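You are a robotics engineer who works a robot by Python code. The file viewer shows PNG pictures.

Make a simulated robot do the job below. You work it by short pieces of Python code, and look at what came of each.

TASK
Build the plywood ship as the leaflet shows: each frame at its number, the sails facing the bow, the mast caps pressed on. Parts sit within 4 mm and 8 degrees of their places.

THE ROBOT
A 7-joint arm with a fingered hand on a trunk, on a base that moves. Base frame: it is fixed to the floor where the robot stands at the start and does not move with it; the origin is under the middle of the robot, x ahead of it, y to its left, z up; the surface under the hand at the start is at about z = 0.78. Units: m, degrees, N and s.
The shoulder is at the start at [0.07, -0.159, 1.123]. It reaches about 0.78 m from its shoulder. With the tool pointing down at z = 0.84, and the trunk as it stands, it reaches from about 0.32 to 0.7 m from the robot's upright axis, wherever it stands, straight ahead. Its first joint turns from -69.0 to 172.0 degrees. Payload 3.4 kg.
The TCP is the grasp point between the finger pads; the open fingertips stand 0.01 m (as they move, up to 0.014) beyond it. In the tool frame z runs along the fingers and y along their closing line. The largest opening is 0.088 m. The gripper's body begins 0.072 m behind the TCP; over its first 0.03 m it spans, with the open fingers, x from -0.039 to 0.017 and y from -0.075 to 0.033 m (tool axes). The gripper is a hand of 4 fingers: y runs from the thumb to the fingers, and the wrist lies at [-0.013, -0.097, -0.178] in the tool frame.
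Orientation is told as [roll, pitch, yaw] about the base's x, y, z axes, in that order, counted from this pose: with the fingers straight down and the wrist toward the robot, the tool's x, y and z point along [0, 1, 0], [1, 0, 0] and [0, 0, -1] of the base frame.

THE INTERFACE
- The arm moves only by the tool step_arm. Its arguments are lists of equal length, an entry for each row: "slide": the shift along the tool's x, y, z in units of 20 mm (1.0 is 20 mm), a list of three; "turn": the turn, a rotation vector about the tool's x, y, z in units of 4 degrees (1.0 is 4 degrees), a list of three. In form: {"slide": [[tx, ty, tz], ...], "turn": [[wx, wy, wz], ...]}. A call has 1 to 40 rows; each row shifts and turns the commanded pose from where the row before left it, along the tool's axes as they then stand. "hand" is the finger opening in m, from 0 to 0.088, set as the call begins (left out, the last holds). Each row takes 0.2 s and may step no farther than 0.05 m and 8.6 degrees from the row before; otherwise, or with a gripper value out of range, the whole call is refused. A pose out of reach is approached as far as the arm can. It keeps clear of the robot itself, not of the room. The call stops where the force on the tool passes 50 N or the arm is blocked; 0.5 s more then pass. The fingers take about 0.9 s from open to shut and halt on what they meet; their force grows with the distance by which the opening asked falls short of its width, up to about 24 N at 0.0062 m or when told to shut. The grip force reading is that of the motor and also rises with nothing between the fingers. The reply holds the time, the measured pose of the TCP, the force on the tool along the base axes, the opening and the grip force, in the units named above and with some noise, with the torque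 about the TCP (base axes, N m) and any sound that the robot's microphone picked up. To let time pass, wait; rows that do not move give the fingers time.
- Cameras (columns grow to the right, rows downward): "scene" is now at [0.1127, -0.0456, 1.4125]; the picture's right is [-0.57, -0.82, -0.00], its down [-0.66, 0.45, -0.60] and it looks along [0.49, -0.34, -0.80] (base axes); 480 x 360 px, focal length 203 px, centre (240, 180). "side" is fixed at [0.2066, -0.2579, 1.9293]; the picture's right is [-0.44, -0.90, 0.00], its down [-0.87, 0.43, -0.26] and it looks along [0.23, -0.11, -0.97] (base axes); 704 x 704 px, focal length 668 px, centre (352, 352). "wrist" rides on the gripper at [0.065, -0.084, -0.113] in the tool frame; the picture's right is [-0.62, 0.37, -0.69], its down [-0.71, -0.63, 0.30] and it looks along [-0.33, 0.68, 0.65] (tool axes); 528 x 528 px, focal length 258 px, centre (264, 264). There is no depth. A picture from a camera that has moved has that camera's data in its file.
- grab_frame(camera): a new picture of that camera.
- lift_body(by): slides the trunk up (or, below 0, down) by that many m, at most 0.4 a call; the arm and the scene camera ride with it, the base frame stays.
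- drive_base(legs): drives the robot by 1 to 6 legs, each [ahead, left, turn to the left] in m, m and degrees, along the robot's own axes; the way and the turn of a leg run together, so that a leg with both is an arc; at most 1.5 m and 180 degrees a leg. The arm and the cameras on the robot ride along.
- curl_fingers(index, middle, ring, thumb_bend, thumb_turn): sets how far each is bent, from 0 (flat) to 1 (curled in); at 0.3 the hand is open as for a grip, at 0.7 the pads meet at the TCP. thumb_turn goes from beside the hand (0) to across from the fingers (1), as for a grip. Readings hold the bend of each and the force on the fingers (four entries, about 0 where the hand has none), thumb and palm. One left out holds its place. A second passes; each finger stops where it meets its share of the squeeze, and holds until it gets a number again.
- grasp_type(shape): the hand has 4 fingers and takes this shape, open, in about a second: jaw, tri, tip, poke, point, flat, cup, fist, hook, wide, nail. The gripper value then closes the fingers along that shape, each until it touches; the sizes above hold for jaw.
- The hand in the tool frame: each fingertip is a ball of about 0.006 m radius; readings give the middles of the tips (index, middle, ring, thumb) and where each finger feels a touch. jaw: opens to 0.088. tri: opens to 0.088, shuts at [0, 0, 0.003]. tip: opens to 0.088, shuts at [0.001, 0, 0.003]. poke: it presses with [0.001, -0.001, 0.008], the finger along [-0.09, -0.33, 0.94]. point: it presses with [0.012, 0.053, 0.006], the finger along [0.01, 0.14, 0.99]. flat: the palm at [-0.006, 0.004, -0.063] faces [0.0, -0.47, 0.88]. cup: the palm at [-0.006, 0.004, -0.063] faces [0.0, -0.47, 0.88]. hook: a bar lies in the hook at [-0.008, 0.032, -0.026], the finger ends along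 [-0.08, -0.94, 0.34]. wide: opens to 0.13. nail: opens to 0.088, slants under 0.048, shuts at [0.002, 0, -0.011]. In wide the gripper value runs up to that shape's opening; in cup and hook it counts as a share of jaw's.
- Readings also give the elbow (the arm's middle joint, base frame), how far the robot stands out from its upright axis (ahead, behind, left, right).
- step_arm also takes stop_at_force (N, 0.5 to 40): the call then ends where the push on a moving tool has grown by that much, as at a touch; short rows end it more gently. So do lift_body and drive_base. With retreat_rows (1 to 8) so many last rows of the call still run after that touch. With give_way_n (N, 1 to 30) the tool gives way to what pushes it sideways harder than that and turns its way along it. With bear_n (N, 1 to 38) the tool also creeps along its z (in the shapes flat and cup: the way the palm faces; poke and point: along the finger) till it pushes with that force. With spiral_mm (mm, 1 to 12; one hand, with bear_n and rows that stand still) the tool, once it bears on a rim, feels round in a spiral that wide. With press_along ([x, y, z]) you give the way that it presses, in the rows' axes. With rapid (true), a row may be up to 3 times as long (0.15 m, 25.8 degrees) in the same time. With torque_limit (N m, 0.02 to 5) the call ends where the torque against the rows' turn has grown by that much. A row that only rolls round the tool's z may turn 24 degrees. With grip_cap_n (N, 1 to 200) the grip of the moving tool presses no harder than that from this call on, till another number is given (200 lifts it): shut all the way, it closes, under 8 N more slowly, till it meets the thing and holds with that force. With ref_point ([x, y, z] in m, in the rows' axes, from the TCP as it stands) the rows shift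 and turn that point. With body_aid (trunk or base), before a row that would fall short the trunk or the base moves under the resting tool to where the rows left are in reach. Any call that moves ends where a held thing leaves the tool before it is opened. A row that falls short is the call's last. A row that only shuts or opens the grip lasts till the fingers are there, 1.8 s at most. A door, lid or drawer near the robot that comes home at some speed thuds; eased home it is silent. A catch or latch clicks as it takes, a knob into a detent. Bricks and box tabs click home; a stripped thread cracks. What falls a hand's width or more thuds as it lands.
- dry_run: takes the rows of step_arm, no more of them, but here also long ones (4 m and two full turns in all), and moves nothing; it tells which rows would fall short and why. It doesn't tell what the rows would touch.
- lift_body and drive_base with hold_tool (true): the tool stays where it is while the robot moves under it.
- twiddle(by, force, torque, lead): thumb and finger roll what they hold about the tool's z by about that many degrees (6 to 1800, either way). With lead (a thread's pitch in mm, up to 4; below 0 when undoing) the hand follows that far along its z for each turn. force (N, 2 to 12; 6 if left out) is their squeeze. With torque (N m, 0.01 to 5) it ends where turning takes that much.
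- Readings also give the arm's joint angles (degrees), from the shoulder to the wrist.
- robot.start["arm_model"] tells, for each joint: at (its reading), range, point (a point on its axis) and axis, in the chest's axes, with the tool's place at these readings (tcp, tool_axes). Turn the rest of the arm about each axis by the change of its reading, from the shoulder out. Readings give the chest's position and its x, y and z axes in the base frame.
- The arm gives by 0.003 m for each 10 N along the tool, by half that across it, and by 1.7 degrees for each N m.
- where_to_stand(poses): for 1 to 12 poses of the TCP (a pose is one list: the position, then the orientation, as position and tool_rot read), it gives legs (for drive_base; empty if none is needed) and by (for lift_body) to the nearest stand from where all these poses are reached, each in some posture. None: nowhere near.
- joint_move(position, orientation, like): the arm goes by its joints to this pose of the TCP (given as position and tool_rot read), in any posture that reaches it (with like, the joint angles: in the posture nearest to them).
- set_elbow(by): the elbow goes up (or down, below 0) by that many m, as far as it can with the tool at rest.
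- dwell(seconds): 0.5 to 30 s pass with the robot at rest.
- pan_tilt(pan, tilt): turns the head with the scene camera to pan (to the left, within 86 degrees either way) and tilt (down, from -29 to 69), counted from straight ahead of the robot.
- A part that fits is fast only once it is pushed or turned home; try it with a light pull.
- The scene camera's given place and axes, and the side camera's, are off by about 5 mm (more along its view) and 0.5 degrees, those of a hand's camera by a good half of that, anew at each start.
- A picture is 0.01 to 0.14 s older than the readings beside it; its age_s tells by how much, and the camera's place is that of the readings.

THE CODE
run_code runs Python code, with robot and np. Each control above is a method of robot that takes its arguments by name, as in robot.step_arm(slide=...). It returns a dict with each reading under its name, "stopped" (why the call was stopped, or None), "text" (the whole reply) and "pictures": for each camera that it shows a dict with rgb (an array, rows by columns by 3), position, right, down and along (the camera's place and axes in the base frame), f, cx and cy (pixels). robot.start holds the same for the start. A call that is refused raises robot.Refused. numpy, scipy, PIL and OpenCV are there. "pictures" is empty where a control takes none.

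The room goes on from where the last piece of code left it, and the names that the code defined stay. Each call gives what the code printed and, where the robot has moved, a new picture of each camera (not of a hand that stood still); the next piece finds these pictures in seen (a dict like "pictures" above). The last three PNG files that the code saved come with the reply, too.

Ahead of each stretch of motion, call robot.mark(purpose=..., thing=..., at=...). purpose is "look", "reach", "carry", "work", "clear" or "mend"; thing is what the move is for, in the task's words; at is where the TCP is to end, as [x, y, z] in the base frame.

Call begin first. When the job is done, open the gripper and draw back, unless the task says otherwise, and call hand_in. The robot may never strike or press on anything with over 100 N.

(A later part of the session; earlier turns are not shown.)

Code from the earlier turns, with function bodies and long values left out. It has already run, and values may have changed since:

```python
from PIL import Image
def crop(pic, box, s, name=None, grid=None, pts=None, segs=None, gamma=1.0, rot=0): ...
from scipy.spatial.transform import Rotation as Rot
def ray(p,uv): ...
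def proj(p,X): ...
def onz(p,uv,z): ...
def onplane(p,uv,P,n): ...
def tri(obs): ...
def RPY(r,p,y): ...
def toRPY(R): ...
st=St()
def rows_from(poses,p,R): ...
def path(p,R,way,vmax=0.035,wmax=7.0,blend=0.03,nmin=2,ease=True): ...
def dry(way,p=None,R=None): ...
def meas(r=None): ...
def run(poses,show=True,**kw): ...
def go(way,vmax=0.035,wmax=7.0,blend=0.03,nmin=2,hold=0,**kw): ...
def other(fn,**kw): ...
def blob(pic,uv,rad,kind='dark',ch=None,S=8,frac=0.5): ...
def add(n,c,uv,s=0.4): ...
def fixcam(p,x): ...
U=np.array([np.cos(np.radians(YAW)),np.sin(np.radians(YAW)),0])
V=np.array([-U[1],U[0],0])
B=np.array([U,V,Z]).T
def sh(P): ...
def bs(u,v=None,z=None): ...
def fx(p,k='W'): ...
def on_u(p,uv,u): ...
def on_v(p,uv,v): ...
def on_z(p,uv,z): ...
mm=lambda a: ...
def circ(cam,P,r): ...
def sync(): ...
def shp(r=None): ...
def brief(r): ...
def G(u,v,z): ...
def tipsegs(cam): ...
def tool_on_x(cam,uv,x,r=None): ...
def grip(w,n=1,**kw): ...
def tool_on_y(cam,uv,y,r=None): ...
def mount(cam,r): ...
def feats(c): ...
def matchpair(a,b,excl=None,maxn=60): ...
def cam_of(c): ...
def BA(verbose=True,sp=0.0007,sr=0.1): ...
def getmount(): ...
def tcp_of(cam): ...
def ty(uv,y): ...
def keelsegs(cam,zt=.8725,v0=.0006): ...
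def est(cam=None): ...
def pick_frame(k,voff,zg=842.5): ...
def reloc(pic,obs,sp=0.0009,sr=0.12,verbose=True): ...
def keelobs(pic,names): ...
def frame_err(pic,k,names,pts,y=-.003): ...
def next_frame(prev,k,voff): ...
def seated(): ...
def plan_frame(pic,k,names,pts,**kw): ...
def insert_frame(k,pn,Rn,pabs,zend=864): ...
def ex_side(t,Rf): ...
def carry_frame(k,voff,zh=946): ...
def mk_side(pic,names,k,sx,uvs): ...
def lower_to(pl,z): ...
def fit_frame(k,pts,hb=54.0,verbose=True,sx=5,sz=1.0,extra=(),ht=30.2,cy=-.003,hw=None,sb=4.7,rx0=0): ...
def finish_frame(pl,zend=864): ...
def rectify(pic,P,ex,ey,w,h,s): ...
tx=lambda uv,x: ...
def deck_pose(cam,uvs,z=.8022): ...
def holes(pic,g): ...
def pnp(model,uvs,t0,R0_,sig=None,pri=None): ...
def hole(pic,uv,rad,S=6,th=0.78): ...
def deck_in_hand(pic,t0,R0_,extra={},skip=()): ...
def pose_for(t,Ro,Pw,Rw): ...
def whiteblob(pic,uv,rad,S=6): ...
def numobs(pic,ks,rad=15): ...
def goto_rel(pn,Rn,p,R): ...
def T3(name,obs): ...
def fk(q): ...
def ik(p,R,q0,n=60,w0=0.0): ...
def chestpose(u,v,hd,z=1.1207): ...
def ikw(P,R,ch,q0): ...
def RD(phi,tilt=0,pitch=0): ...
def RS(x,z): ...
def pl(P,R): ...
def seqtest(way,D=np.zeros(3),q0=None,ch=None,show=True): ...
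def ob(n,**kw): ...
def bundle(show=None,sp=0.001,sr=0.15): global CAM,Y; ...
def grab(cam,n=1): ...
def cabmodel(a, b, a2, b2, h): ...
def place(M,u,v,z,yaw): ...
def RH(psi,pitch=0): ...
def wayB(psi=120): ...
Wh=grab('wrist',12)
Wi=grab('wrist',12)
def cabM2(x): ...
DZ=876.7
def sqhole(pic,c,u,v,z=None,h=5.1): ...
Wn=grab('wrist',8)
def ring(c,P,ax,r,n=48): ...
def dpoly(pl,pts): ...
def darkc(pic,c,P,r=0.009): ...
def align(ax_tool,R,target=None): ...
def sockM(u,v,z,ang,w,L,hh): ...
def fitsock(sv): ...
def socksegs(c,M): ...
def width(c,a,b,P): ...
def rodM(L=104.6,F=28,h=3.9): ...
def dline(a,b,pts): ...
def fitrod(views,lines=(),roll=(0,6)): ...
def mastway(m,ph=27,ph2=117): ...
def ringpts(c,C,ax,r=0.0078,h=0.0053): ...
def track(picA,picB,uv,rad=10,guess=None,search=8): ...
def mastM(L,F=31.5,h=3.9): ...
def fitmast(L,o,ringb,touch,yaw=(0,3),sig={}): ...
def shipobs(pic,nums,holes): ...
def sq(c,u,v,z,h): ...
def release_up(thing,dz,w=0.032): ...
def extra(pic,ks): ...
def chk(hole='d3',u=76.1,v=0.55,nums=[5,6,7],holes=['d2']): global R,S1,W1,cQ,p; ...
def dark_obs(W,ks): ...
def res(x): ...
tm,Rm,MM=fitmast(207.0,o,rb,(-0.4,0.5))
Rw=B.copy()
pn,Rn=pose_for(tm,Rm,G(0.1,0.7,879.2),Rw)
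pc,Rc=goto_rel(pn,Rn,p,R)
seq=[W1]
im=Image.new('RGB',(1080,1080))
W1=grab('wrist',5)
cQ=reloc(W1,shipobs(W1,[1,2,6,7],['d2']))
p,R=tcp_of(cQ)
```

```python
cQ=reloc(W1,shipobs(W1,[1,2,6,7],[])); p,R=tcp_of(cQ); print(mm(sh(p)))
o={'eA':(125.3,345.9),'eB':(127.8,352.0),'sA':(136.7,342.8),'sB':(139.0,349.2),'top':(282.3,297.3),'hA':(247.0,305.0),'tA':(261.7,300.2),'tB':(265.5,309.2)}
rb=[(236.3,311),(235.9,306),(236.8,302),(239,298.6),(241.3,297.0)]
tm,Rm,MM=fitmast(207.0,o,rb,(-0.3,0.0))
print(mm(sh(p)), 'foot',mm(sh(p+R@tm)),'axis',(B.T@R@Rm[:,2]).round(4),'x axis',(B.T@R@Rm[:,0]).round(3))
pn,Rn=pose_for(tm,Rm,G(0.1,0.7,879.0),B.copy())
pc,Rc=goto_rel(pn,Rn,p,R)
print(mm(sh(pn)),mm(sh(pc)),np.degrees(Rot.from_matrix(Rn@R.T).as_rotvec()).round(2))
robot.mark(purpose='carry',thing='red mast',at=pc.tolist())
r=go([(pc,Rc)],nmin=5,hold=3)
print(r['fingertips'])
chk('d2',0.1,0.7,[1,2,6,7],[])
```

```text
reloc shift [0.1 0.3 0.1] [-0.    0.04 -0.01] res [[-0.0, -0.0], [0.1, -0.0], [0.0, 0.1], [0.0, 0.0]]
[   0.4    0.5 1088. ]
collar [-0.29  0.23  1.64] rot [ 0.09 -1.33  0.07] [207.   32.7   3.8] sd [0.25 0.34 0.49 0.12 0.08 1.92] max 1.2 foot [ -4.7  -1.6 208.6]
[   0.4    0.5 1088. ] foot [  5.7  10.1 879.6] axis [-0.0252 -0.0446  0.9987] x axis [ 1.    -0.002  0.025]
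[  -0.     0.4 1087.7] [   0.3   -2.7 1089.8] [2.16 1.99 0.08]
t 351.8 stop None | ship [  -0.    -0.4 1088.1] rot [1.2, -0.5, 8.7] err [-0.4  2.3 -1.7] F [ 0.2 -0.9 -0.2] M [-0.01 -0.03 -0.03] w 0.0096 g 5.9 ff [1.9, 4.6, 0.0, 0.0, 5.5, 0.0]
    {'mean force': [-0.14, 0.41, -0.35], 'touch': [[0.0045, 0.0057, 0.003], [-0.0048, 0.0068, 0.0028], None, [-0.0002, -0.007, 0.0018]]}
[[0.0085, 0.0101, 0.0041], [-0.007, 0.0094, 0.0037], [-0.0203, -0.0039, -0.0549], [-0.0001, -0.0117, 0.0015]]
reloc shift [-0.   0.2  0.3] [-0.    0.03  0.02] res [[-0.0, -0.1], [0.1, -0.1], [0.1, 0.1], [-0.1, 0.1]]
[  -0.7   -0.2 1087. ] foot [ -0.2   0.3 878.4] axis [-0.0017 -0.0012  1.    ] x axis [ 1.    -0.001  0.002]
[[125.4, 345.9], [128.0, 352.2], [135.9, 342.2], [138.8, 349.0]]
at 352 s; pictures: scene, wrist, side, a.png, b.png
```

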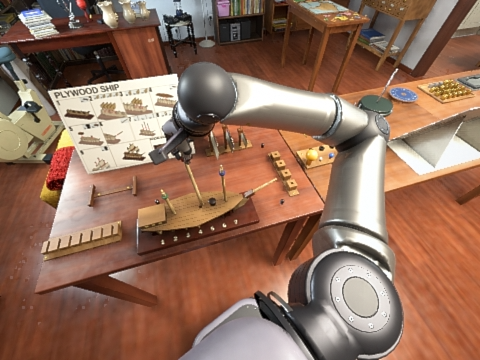

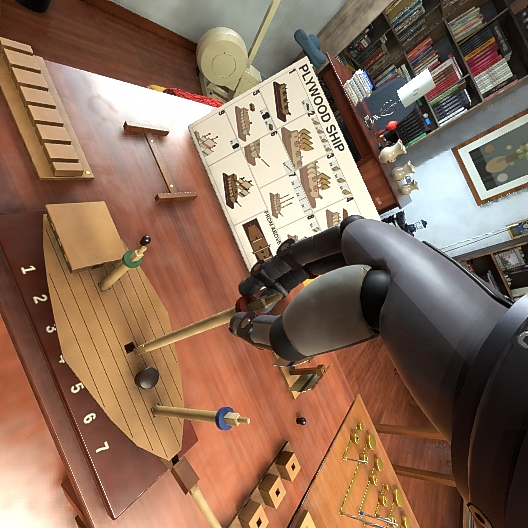

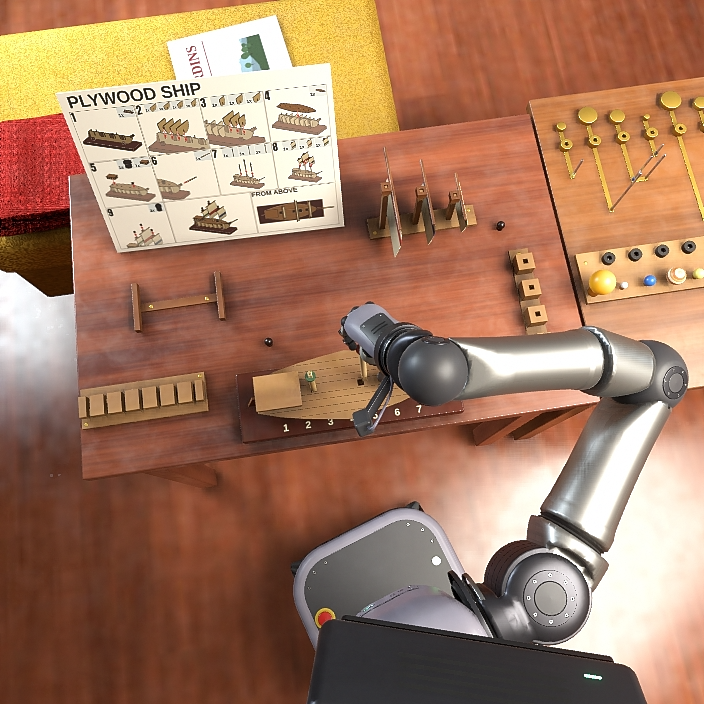

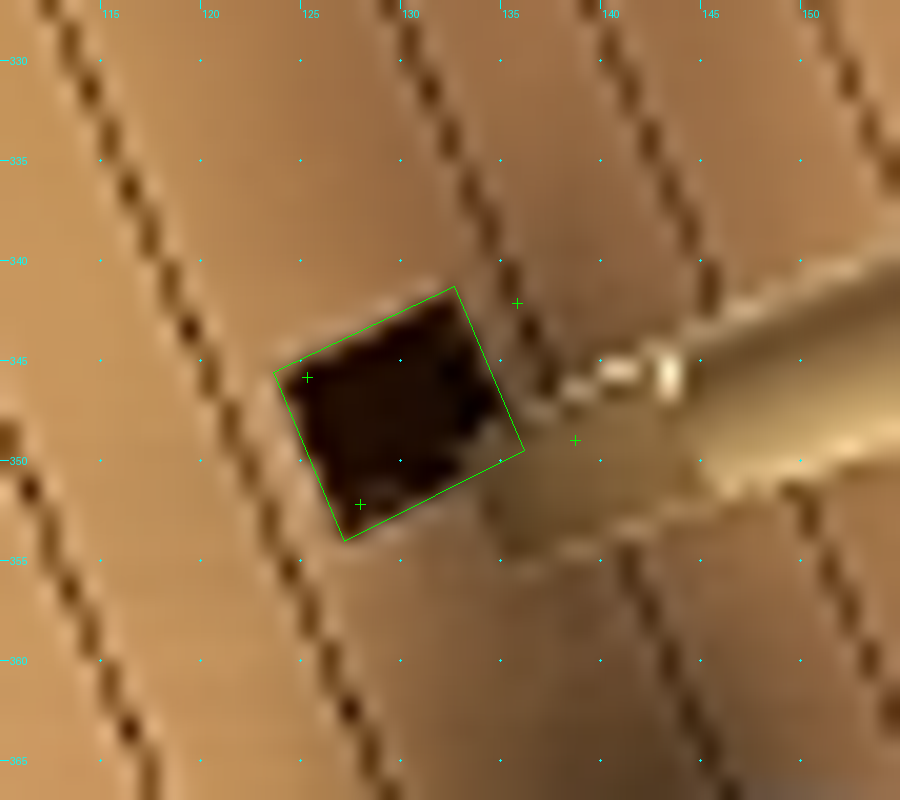

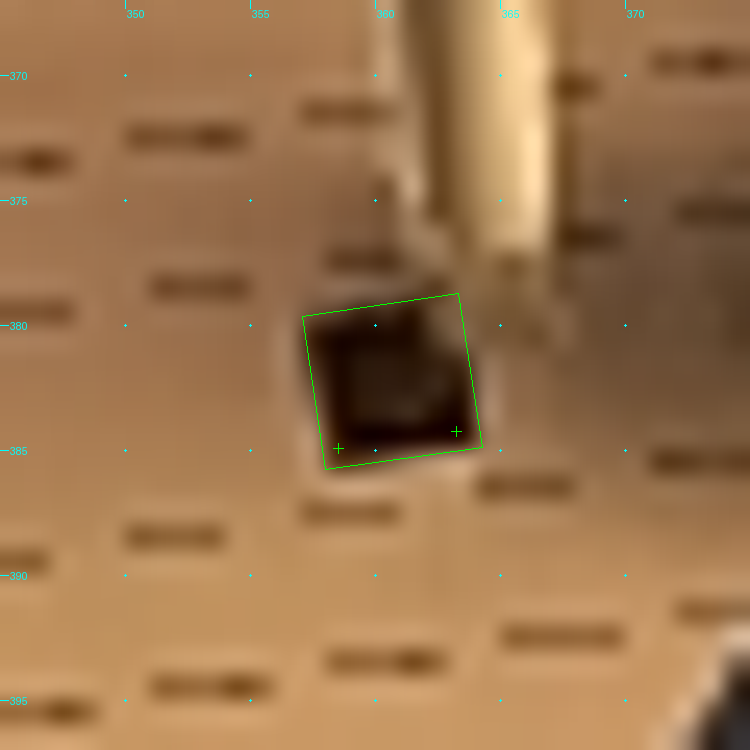

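```python
pc=st.p+[0,0,0.0026]
robot.mark(purpose='mend',thing='red mast',at=pc.tolist())
r=go([(pc,None)],nmin=2,hold=4)
print(r['fingertips'])
chk('d2',0.1,0.7,[1,2,6,7],[])
crop(W1,(225,280,295,325),14,'c.png',grid=5)
```

```text
t 353.0 stop None | ship [  -0.6    0.3 1089.5] rot [1.2, -0.5, 8.7] err [-1.   3.1 -2.9] F [-0.2 -0.5  0.9] M [-0.   -0.02  0.  ] w 0.0087 g 6.6 ff [2.5, 3.1, 0.1, 0.0, 5.1, 0.0]
    {'mean force': [0.08, -0.1, -0.19], 'touch': [[0.0068, 0.0067, 0.0045], [-0.005, 0.0072, 0.0034], None, [0.0001, -0.0067, 0.0029]]}
[[0.0085, 0.0101, 0.0041], [-0.0075, 0.0096, 0.0029], [-0.0203, -0.0039, -0.0549], [-0.0001, -0.0117, 0.0015]]
reloc shift [0.4 0.1 0.3] [-0.01  0.02 -0.07] res [[-0.2, -0.0], [-0.0, -0.0], [0.2, 0.1], [0.1, 0.1]]
[  -0.6   -0.4 1089.4] foot [ -0.1   0.3 880.8] axis [-0.002 -0.002  1.   ] x axis [ 1.    -0.003  0.002]
[[125.4, 345.9], [128.0, 352.2], [135.9, 342.2], [138.8, 349.0]]
at 353 s; pictures: scene, wrist, side, a.png, b.png, c.png
```

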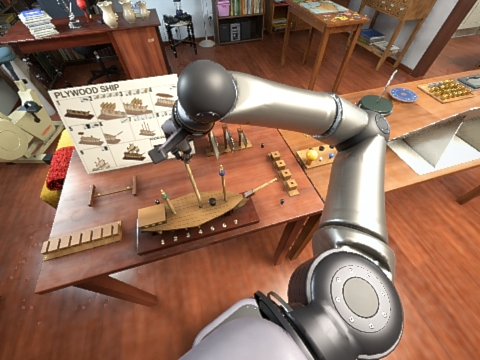

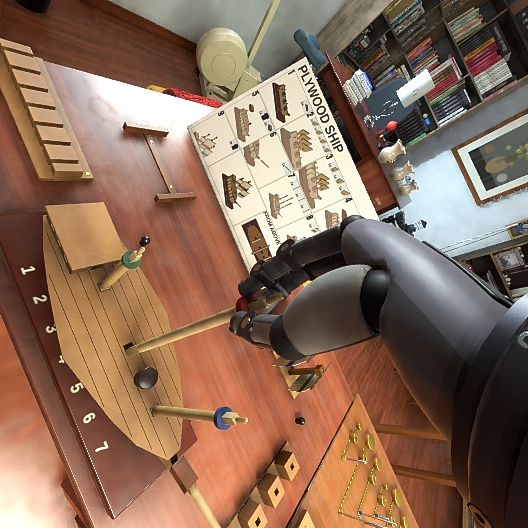

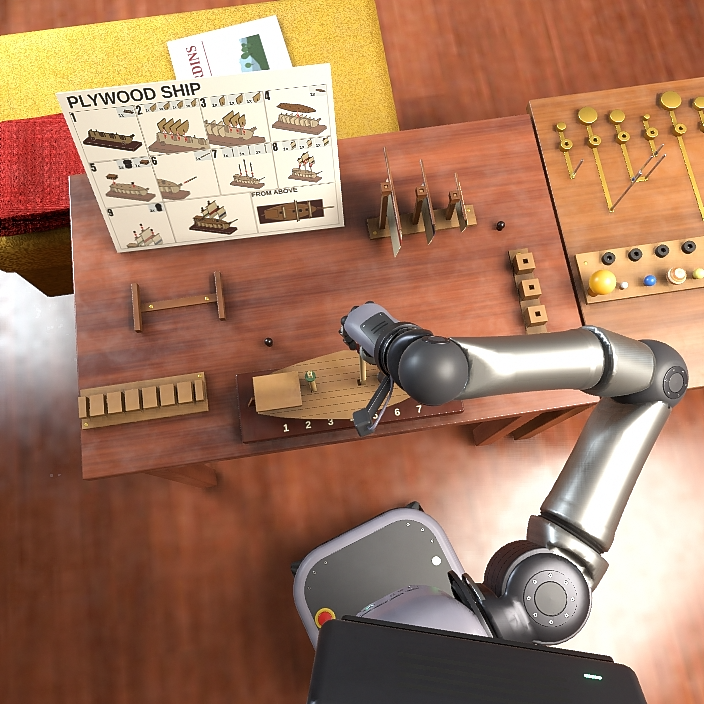

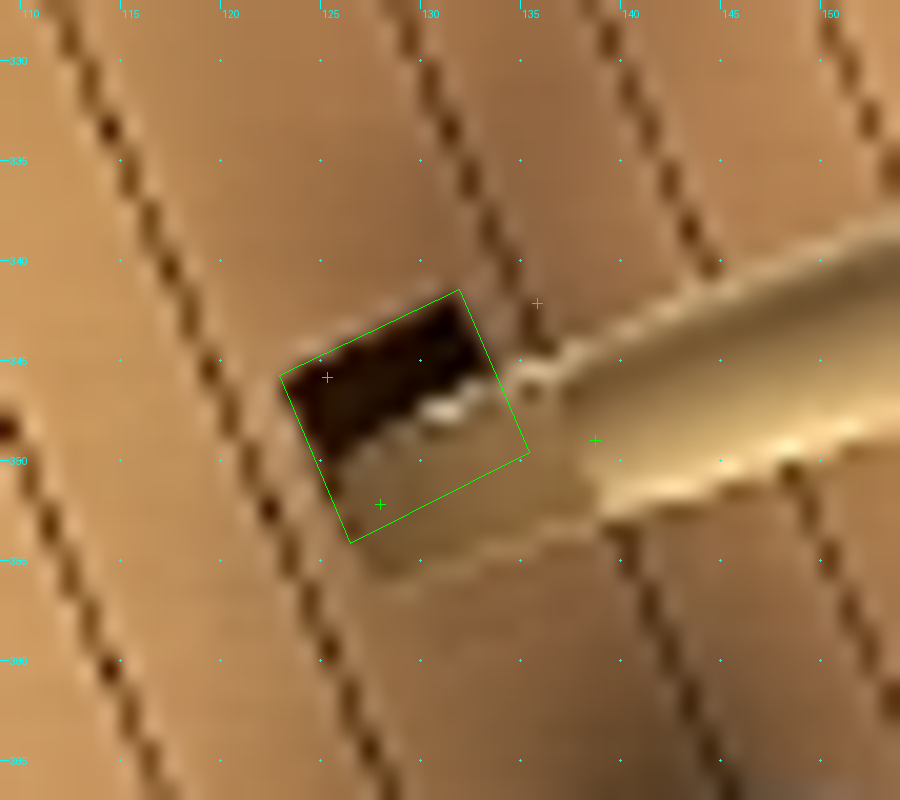

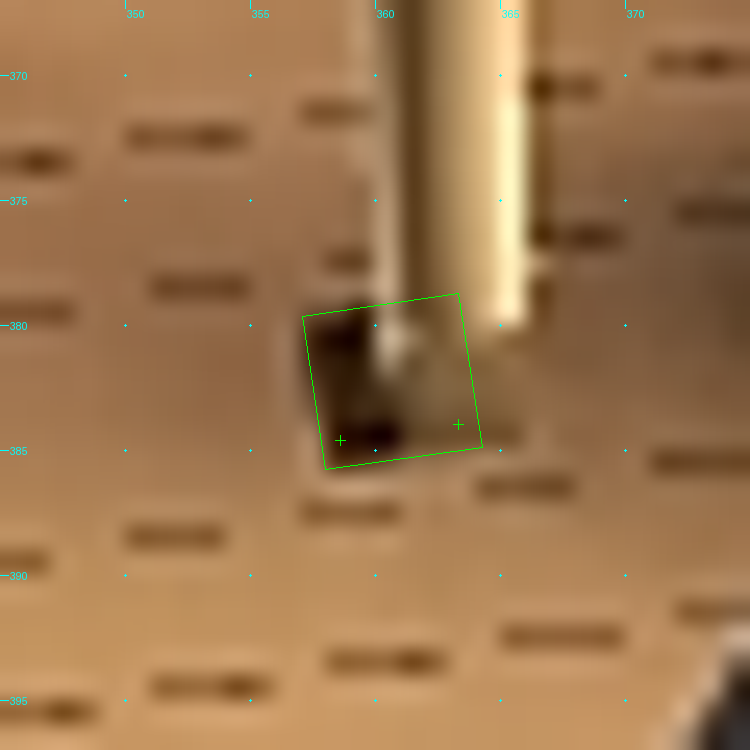

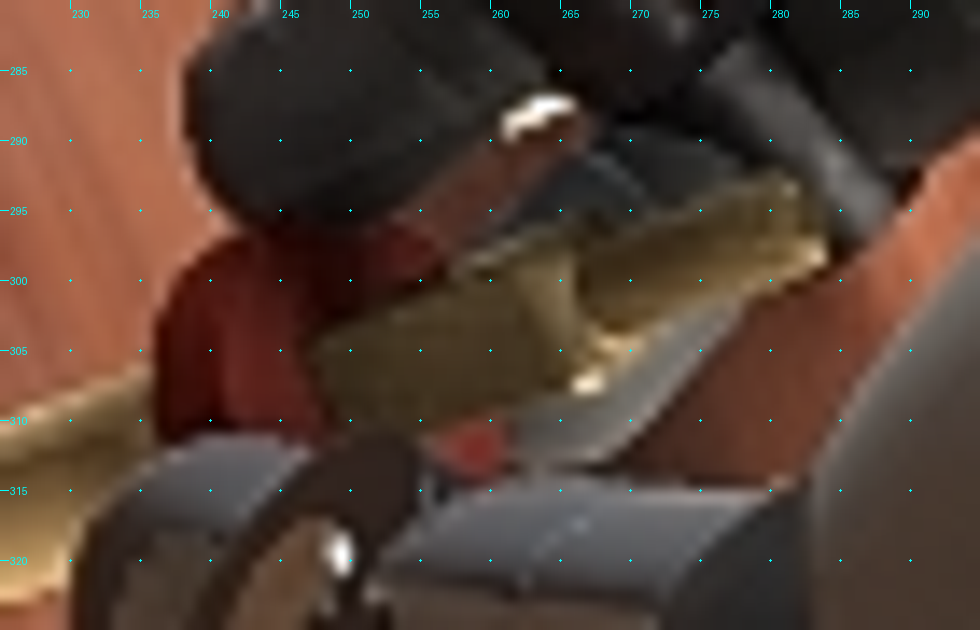

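```python
r=robot.dwell(seconds=1.2)
print(r['t'],r['gripper_width'],r['grasp_force'],(np.array(r['fingertips'])[[0,1,3]]*1000).round(1).tolist(),r.get('finger forces'))
W1=grab('wrist',5); S1=grab('side',4)
cQ=reloc(W1,shipobs(W1,[1,2,6,7],[])); p,R=tcp_of(cQ); print(mm(sh(p)))
crop(W1,(115,335,150,365),28,'a.png',grid=5,segs=[sq(cQ,0.1,0.7,DZ,5.1)])
crop(W1,(225,280,295,325),14,'c.png',grid=5)
```

```text
354.2 0.0087 6.3 [[8.5, 10.1, 4.1], [-7.5, 9.6, 2.9], [-0.1, -11.7, 1.5]] [2.5, 3.1, 0.1, 0.1, 5.0, 0.1]
reloc shift [0.4 0.1 0.2] [-0.    0.02 -0.07] res [[-0.2, -0.0], [-0.0, -0.0], [0.2, 0.1], [0.1, 0.0]]
[  -0.6   -0.5 1089.4]
at 354 s; pictures: scene, wrist, side, a.png, c.png
```

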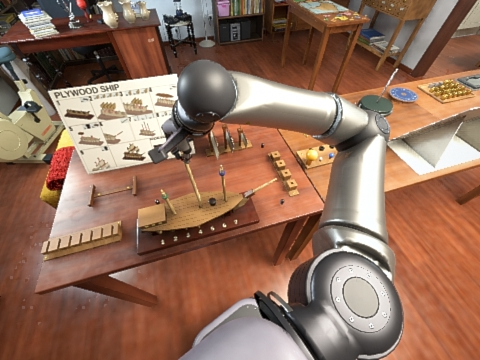

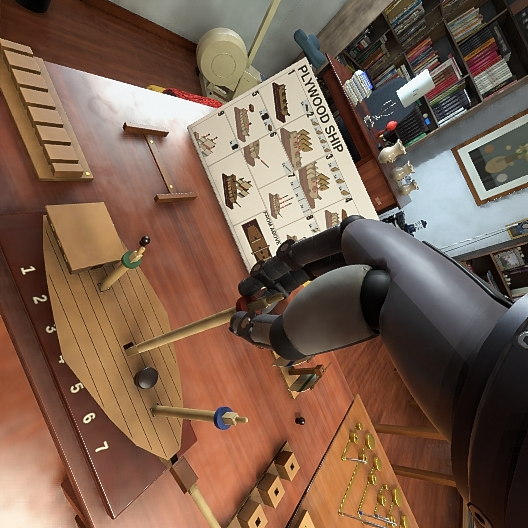

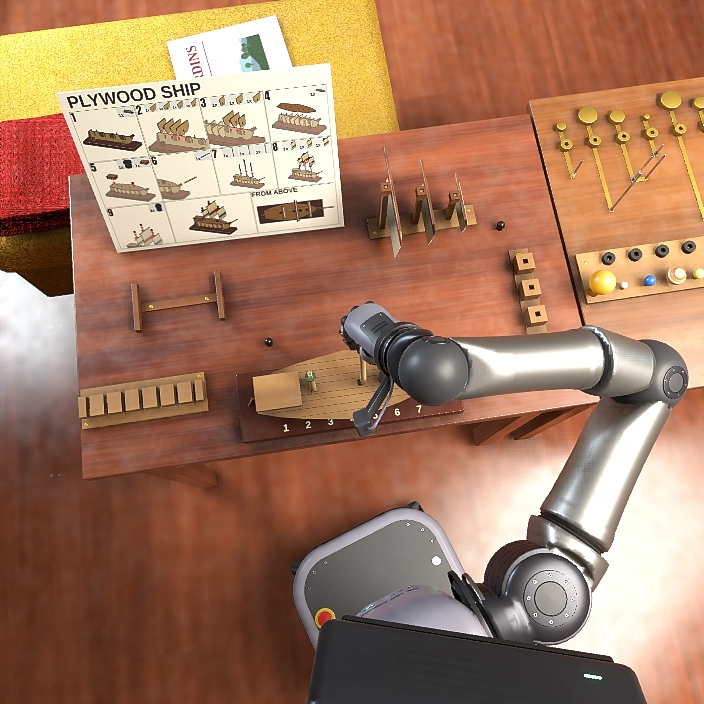

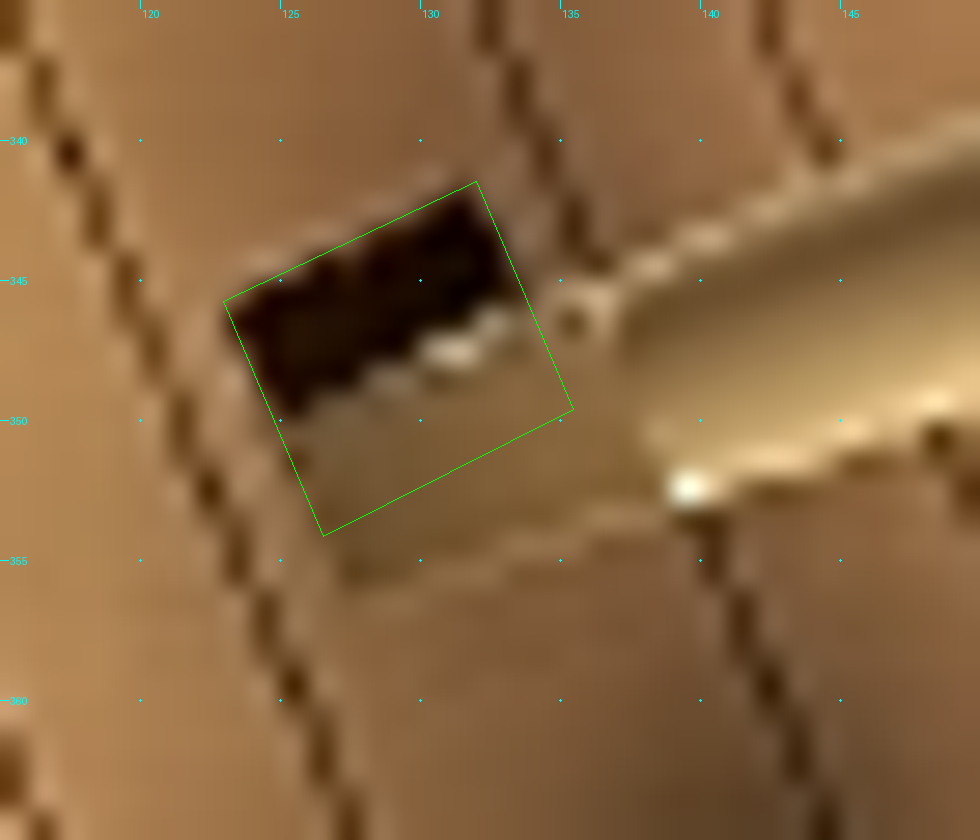

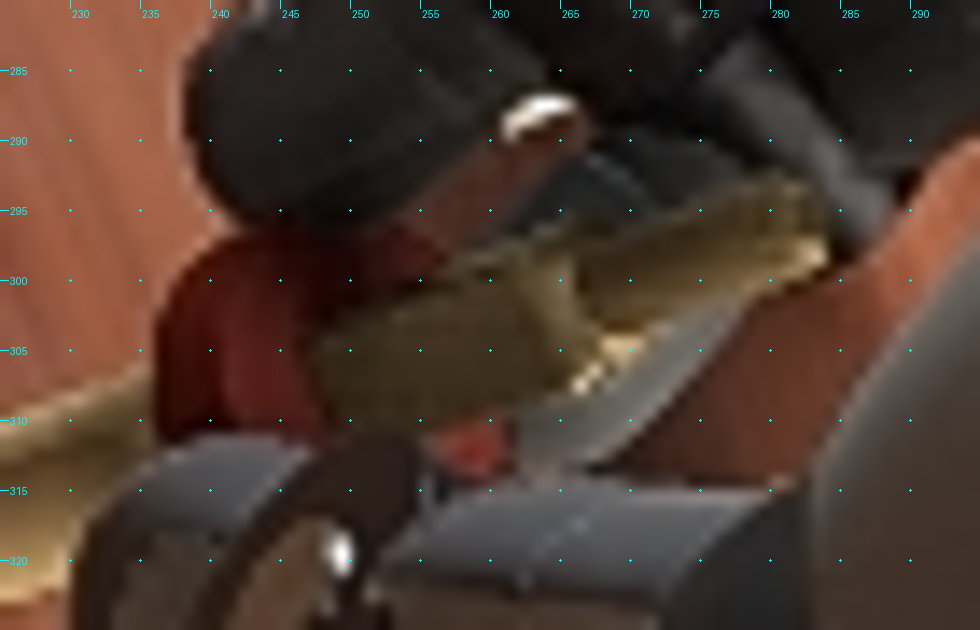

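```python
o={'eA':(125.0,350.2),'eB':(127.4,356.4),'sA':(136.4,346.2),'sB':(138.8,352.9),'top':(282.2,295.4),'hA':(246.9,304.2),'tA':(261.6,299.0),'tB':(265.3,307.9)}
rb=[(236.3,310),(235.9,306),(236.8,302),(239,298.4),(241.3,296.8)]
tm,Rm,MM=fitmast(207.8,o,rb,(0.1,0.3))
f=p+R@tm
print(mm(sh(p)), 'foot',mm(sh(f)),'axis',(B.T@R@Rm[:,2]).round(4),'x axis',(B.T@R@Rm[:,0]).round(3))
d=G(0.1,0.7,880)-f; d[2]=0; d*=1+0.0003/np.linalg.norm(d)
pc=st.p+d
robot.mark(purpose='carry',thing='red mast',at=pc.tolist())
r=go([(pc,None)],nmin=3,hold=1)
print(r['fingertips'])
chk('d2',0.1,0.7,[1,2,6,7],[])
```

```text
collar [-0.15  0.46  1.56] rot [-0.41 -2.56 -0.85] [207.8  33.    3.8] sd [0.25 0.34 0.49 0.13 0.08 1.92] max 1.5 foot [ -7.7  -5.1 209.2]
[  -0.6   -0.5 1089.4] foot [  4.1  -1.5 880.1] axis [-0.0232  0.0073  0.9997] x axis [ 1.    -0.019  0.023]
t 355.2 stop None | ship [  -4.2    2.6 1091. ] rot [1.2, -0.5, 8.7] err [-0.3  3.  -1.4] F [ 0.1 -0.6  0.3] M [-0.04 -0.    0.03] w 0.0087 g 6.3 ff [2.5, 3.1, 0.0, 0.0, 5.1, 0.1]
    {'touch': [[0.0057, 0.0071, 0.0035], [-0.005, 0.0068, 0.0026], None, [0.0003, -0.0075, 0.0034]]}
[[0.0085, 0.0101, 0.0041], [-0.0075, 0.0096, 0.0029], [-0.0203, -0.0039, -0.0549], [-0.0001, -0.0117, 0.0015]]
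reloc shift [-0.  -0.1 -0.1] [ 0.   -0.02 -0.  ] res [[-0.1, 0.1], [0.1, 0.0], [0.0, -0.0], [-0.1, -0.1]]
[  -4.8    1.3 1090.8] foot [  0.1   0.4 881.5] axis [-0.0242  0.0069  0.9997] x axis [ 1.    -0.018  0.024]
[[125.0, 350.1], [127.7, 356.5], [135.7, 345.9], [138.5, 352.9]]
at 355 s; pictures: scene, wrist, side, a.png, b.png
```

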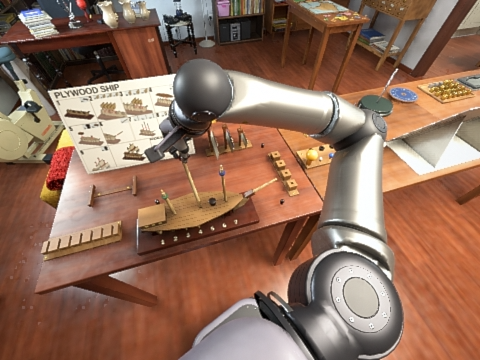

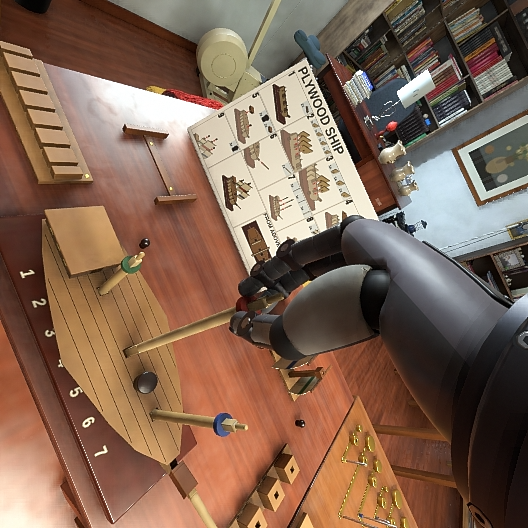

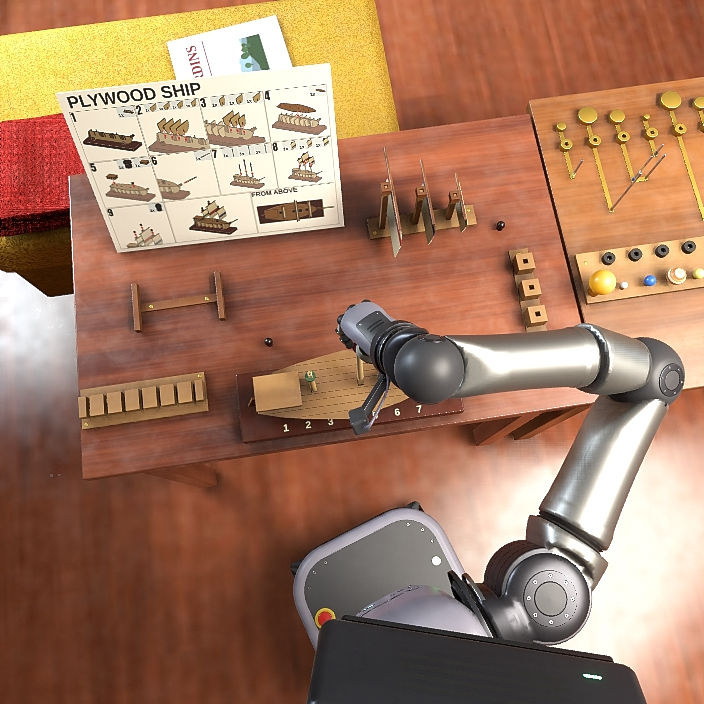

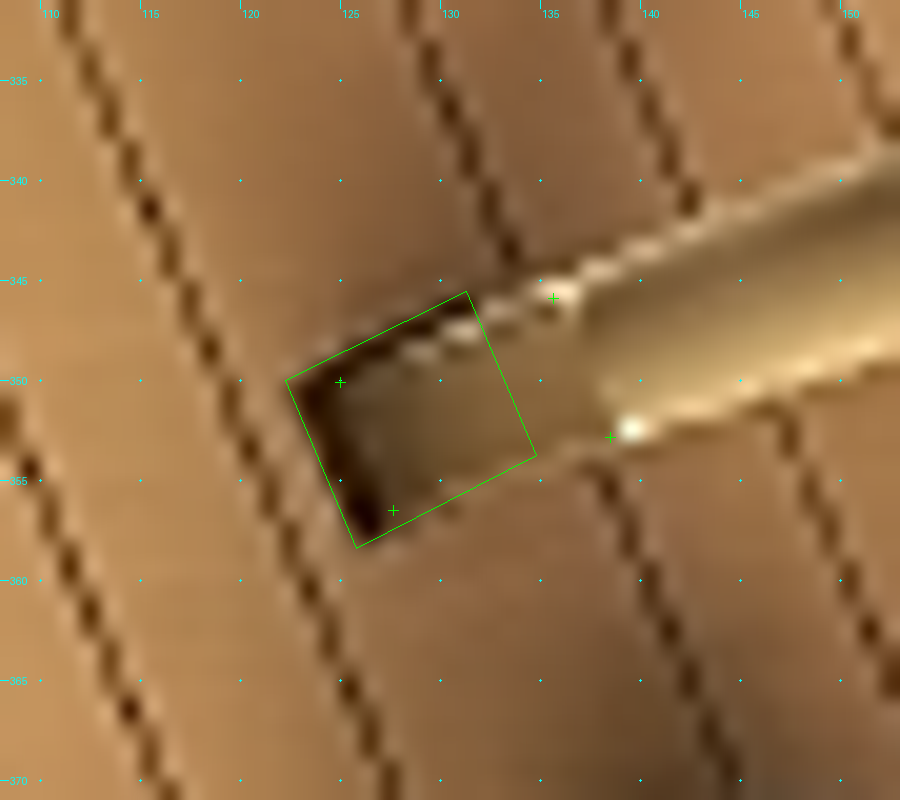

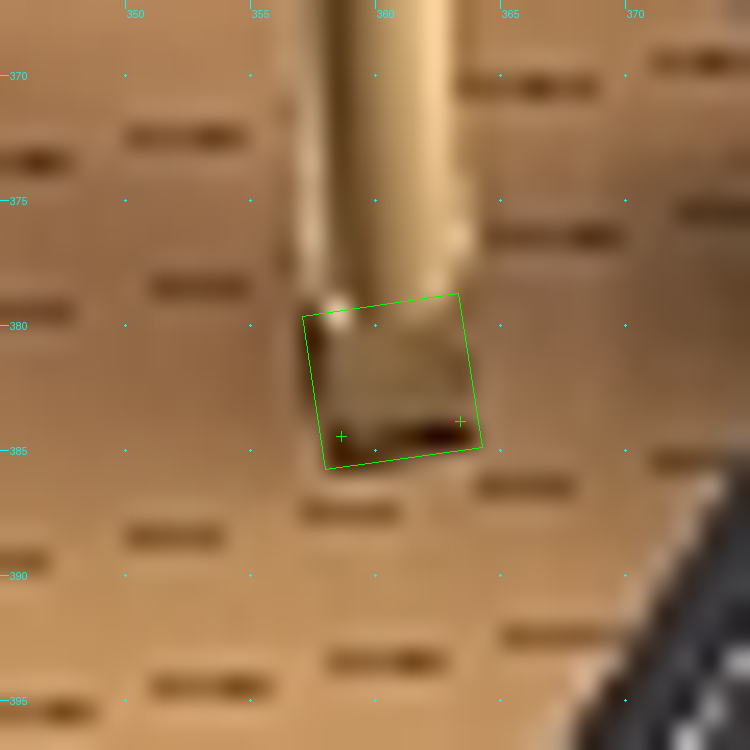

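```python
p0=st.p.copy(); lat=0.0046*U-0.0010*V
ds=(2,5,8.5,12,16,21,26,31,35,37.5,39,40.5,42)
robot.mark(purpose='carry',thing='red mast',at=(p0+lat-[0,0,0.039]).tolist())
r=run([(p0-[0,0,d/1000]+lat*np.clip((d-9)/20,0,1),st.R) for d in ds],stop_at_force=1.8)
W1=grab('wrist',4)
cQ=reloc(W1,shipobs(W1,[1,2,6,7],[]))
p,R=tcp_of(cQ)
print(mm(sh(p)), 'foot',mm(sh(p+R@tm)),'axis',(B.T@R@Rm[:,2]).round(4),'x axis',(B.T@R@Rm[:,0]).round(3))
pts=[proj(cQ,p+R@(tm+Rm@MM[k])) for k in MM]
crop(W1,(110,270,300,400),5.5,'a.png',grid=10,pts=pts,segs=[sq(cQ,0.1,0.7,DZ,5.1)])
```

```text
t 358.5 stop stopped in row 13: the force on the tool changed by as much as was asked; the commanded pose now lies on the row's line, as far along as the tool got | ship [  -0.1    1.4 1052.3] rot [1.2, -0.5, 8.7] err [0. 0. 0.] F [-0.5  0.3  1.2] M [ 0.03 -0.03  0.02] w 0.0087 g 6.7 ff [2.7, 3.2, 0.0, 0.0, 5.5, 0.0]
    {'touch': [[0.0055, 0.0056, 0.004], [-0.0052, 0.007, 0.0031], None, [-0.0001, -0.0071, 0.0013]], 'stopped in row 13': "the force on the tool changed by as much as was asked; the commanded pose now lies on the row's line, as far along as the tool got"}
reloc shift [-0.   0.2  0.4] [0.   0.03 0.01] res [[-0.0, -0.2], [0.1, -0.1], [0.0, 0.1], [0.1, 0.1]]
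[   0.1    0.7 1050.8] foot [  4.5  -0.4 841.5] axis [-0.0218  0.0072  0.9997] x axis [ 1.    -0.018  0.022]
at 359 s; pictures: scene, wrist, side, a.png
```

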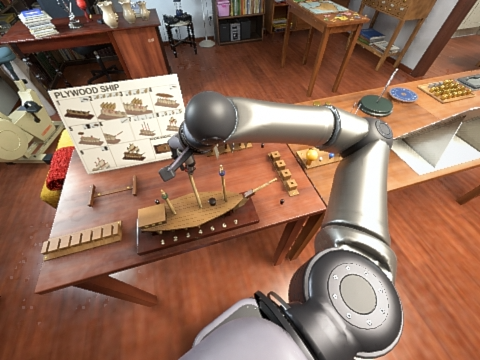

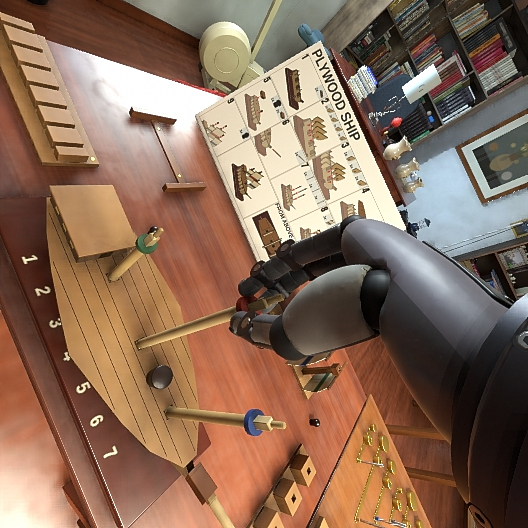

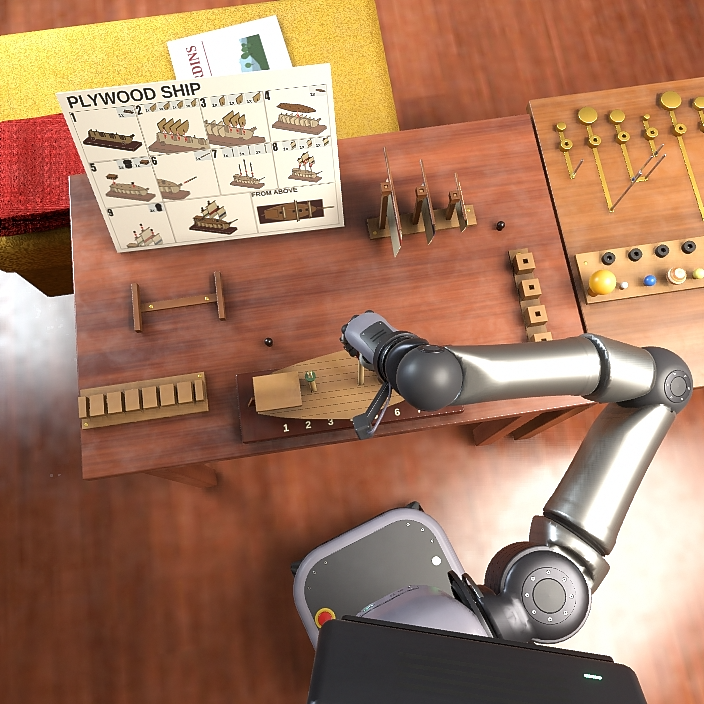

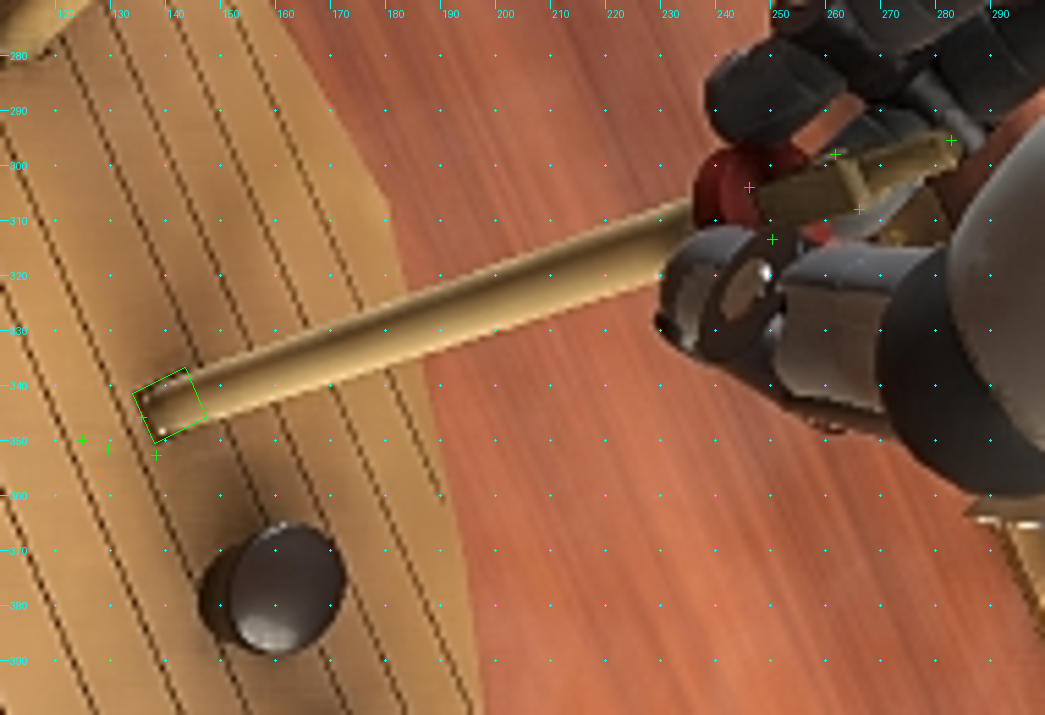

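```python
r=release_up('red mast',0.045)
Wr2=grab('wrist',4); cr2=reloc(Wr2,shipobs(Wr2,[1,2,6,7],[]))
crop(Wr2,(0,150,380,500),2.8,'a.png',grid=20)
for nm in ('Wh','Wn','Wo','Wc','Wi'):
    w=globals()[nm]; c=fx(w); print(nm,mm(sh(c['position'])),[proj(c,Y[k]).round(0).tolist() for k in('sockR','sockB','sockG')])
```

```text
t 361.7 stop None | ship [  -0.1    1.7 1095.1] rot [1.2, -0.5, 8.7] err [ 0.   0.2 -2.2] F [ 1.  -0.1  0.5] M [-0.02  0.05 -0.01] w 0.031 g 0.2 ff [0.0, 0.0, 0.0, 0.1, 0.1, 0.0]
reloc shift [-0.5 -0.3 -0.2] [ 0.02 -0.05  0.05] res [[-0.0, 0.0], [0.0, -0.0], [-0.1, -0.1], [-0.1, -0.1]]
Wh [  89.  262. 1102.] [[61.0, 294.0], [146.0, 353.0], [193.0, 386.0]]
Wn [151.7 123.9 941.7] [[299.0, -202.0], [326.0, 40.0], [335.0, 168.0]]
Wo [153.9 126.8 910. ] [[386.0, -394.0], [384.0, -28.0], [377.0, 139.0]]
Wc [  58.9   96.6 1078.7] [[221.0, 138.0], [250.0, 201.0], [268.0, 245.0]]
Wi [ 114.4   86.  1103.4] [[177.0, 116.0], [212.0, 184.0], [235.0, 233.0]]
at 362 s; pictures: scene, wrist, side, a.png
```

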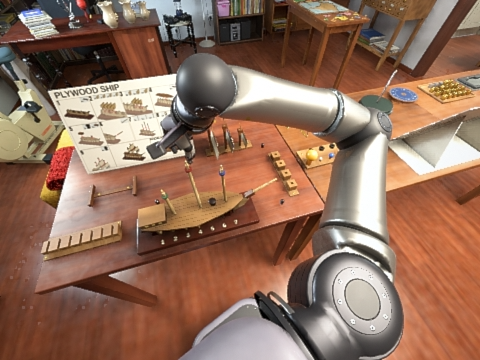

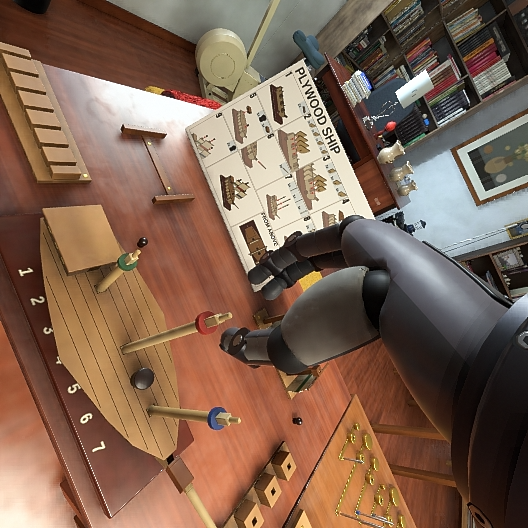

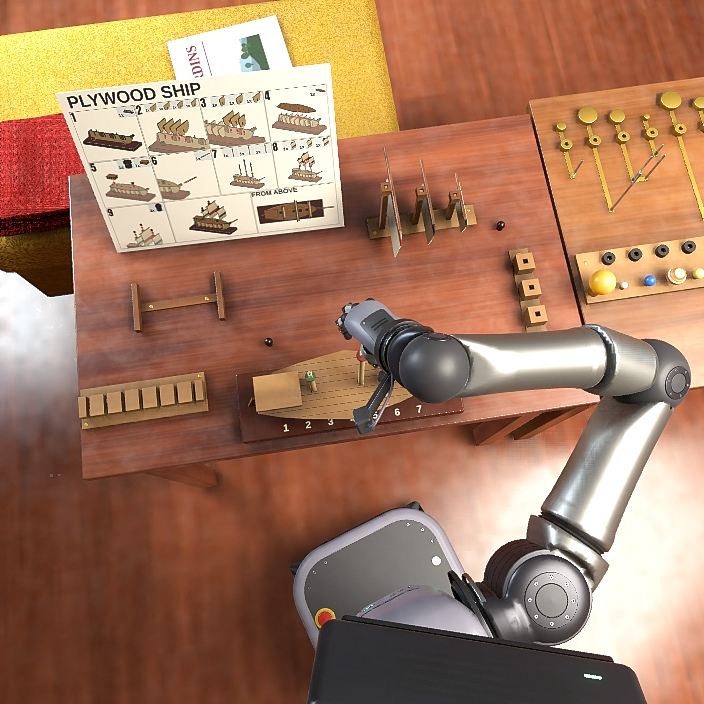

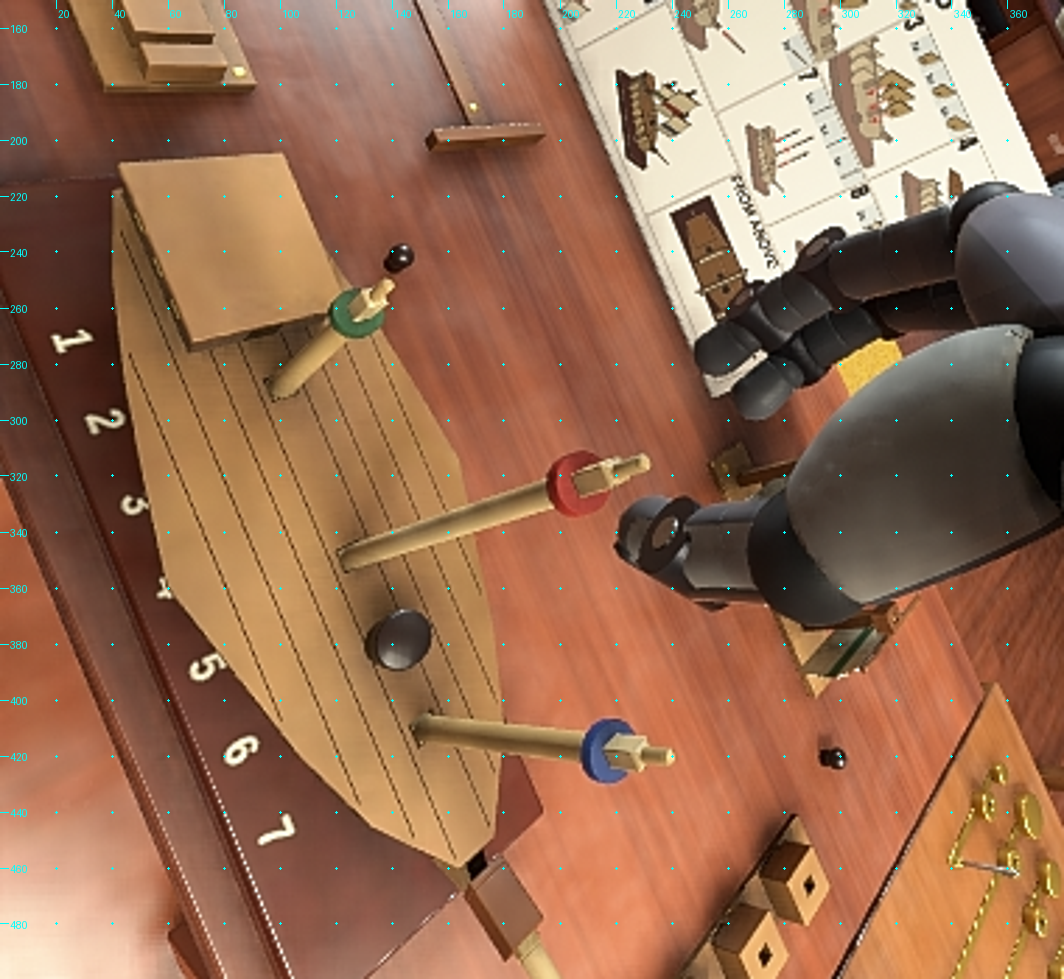

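```python
crop(Wh,(20,220,260,460),4.4,'a.png',grid=20)
crop(Wn,(200,0,420,260),4,'b.png',grid=20)
crop(Wi,(110,60,300,290),4.6,'c.png',grid=20)
```

```text
at 362 s; pictures: a.png, b.png, c.png
```

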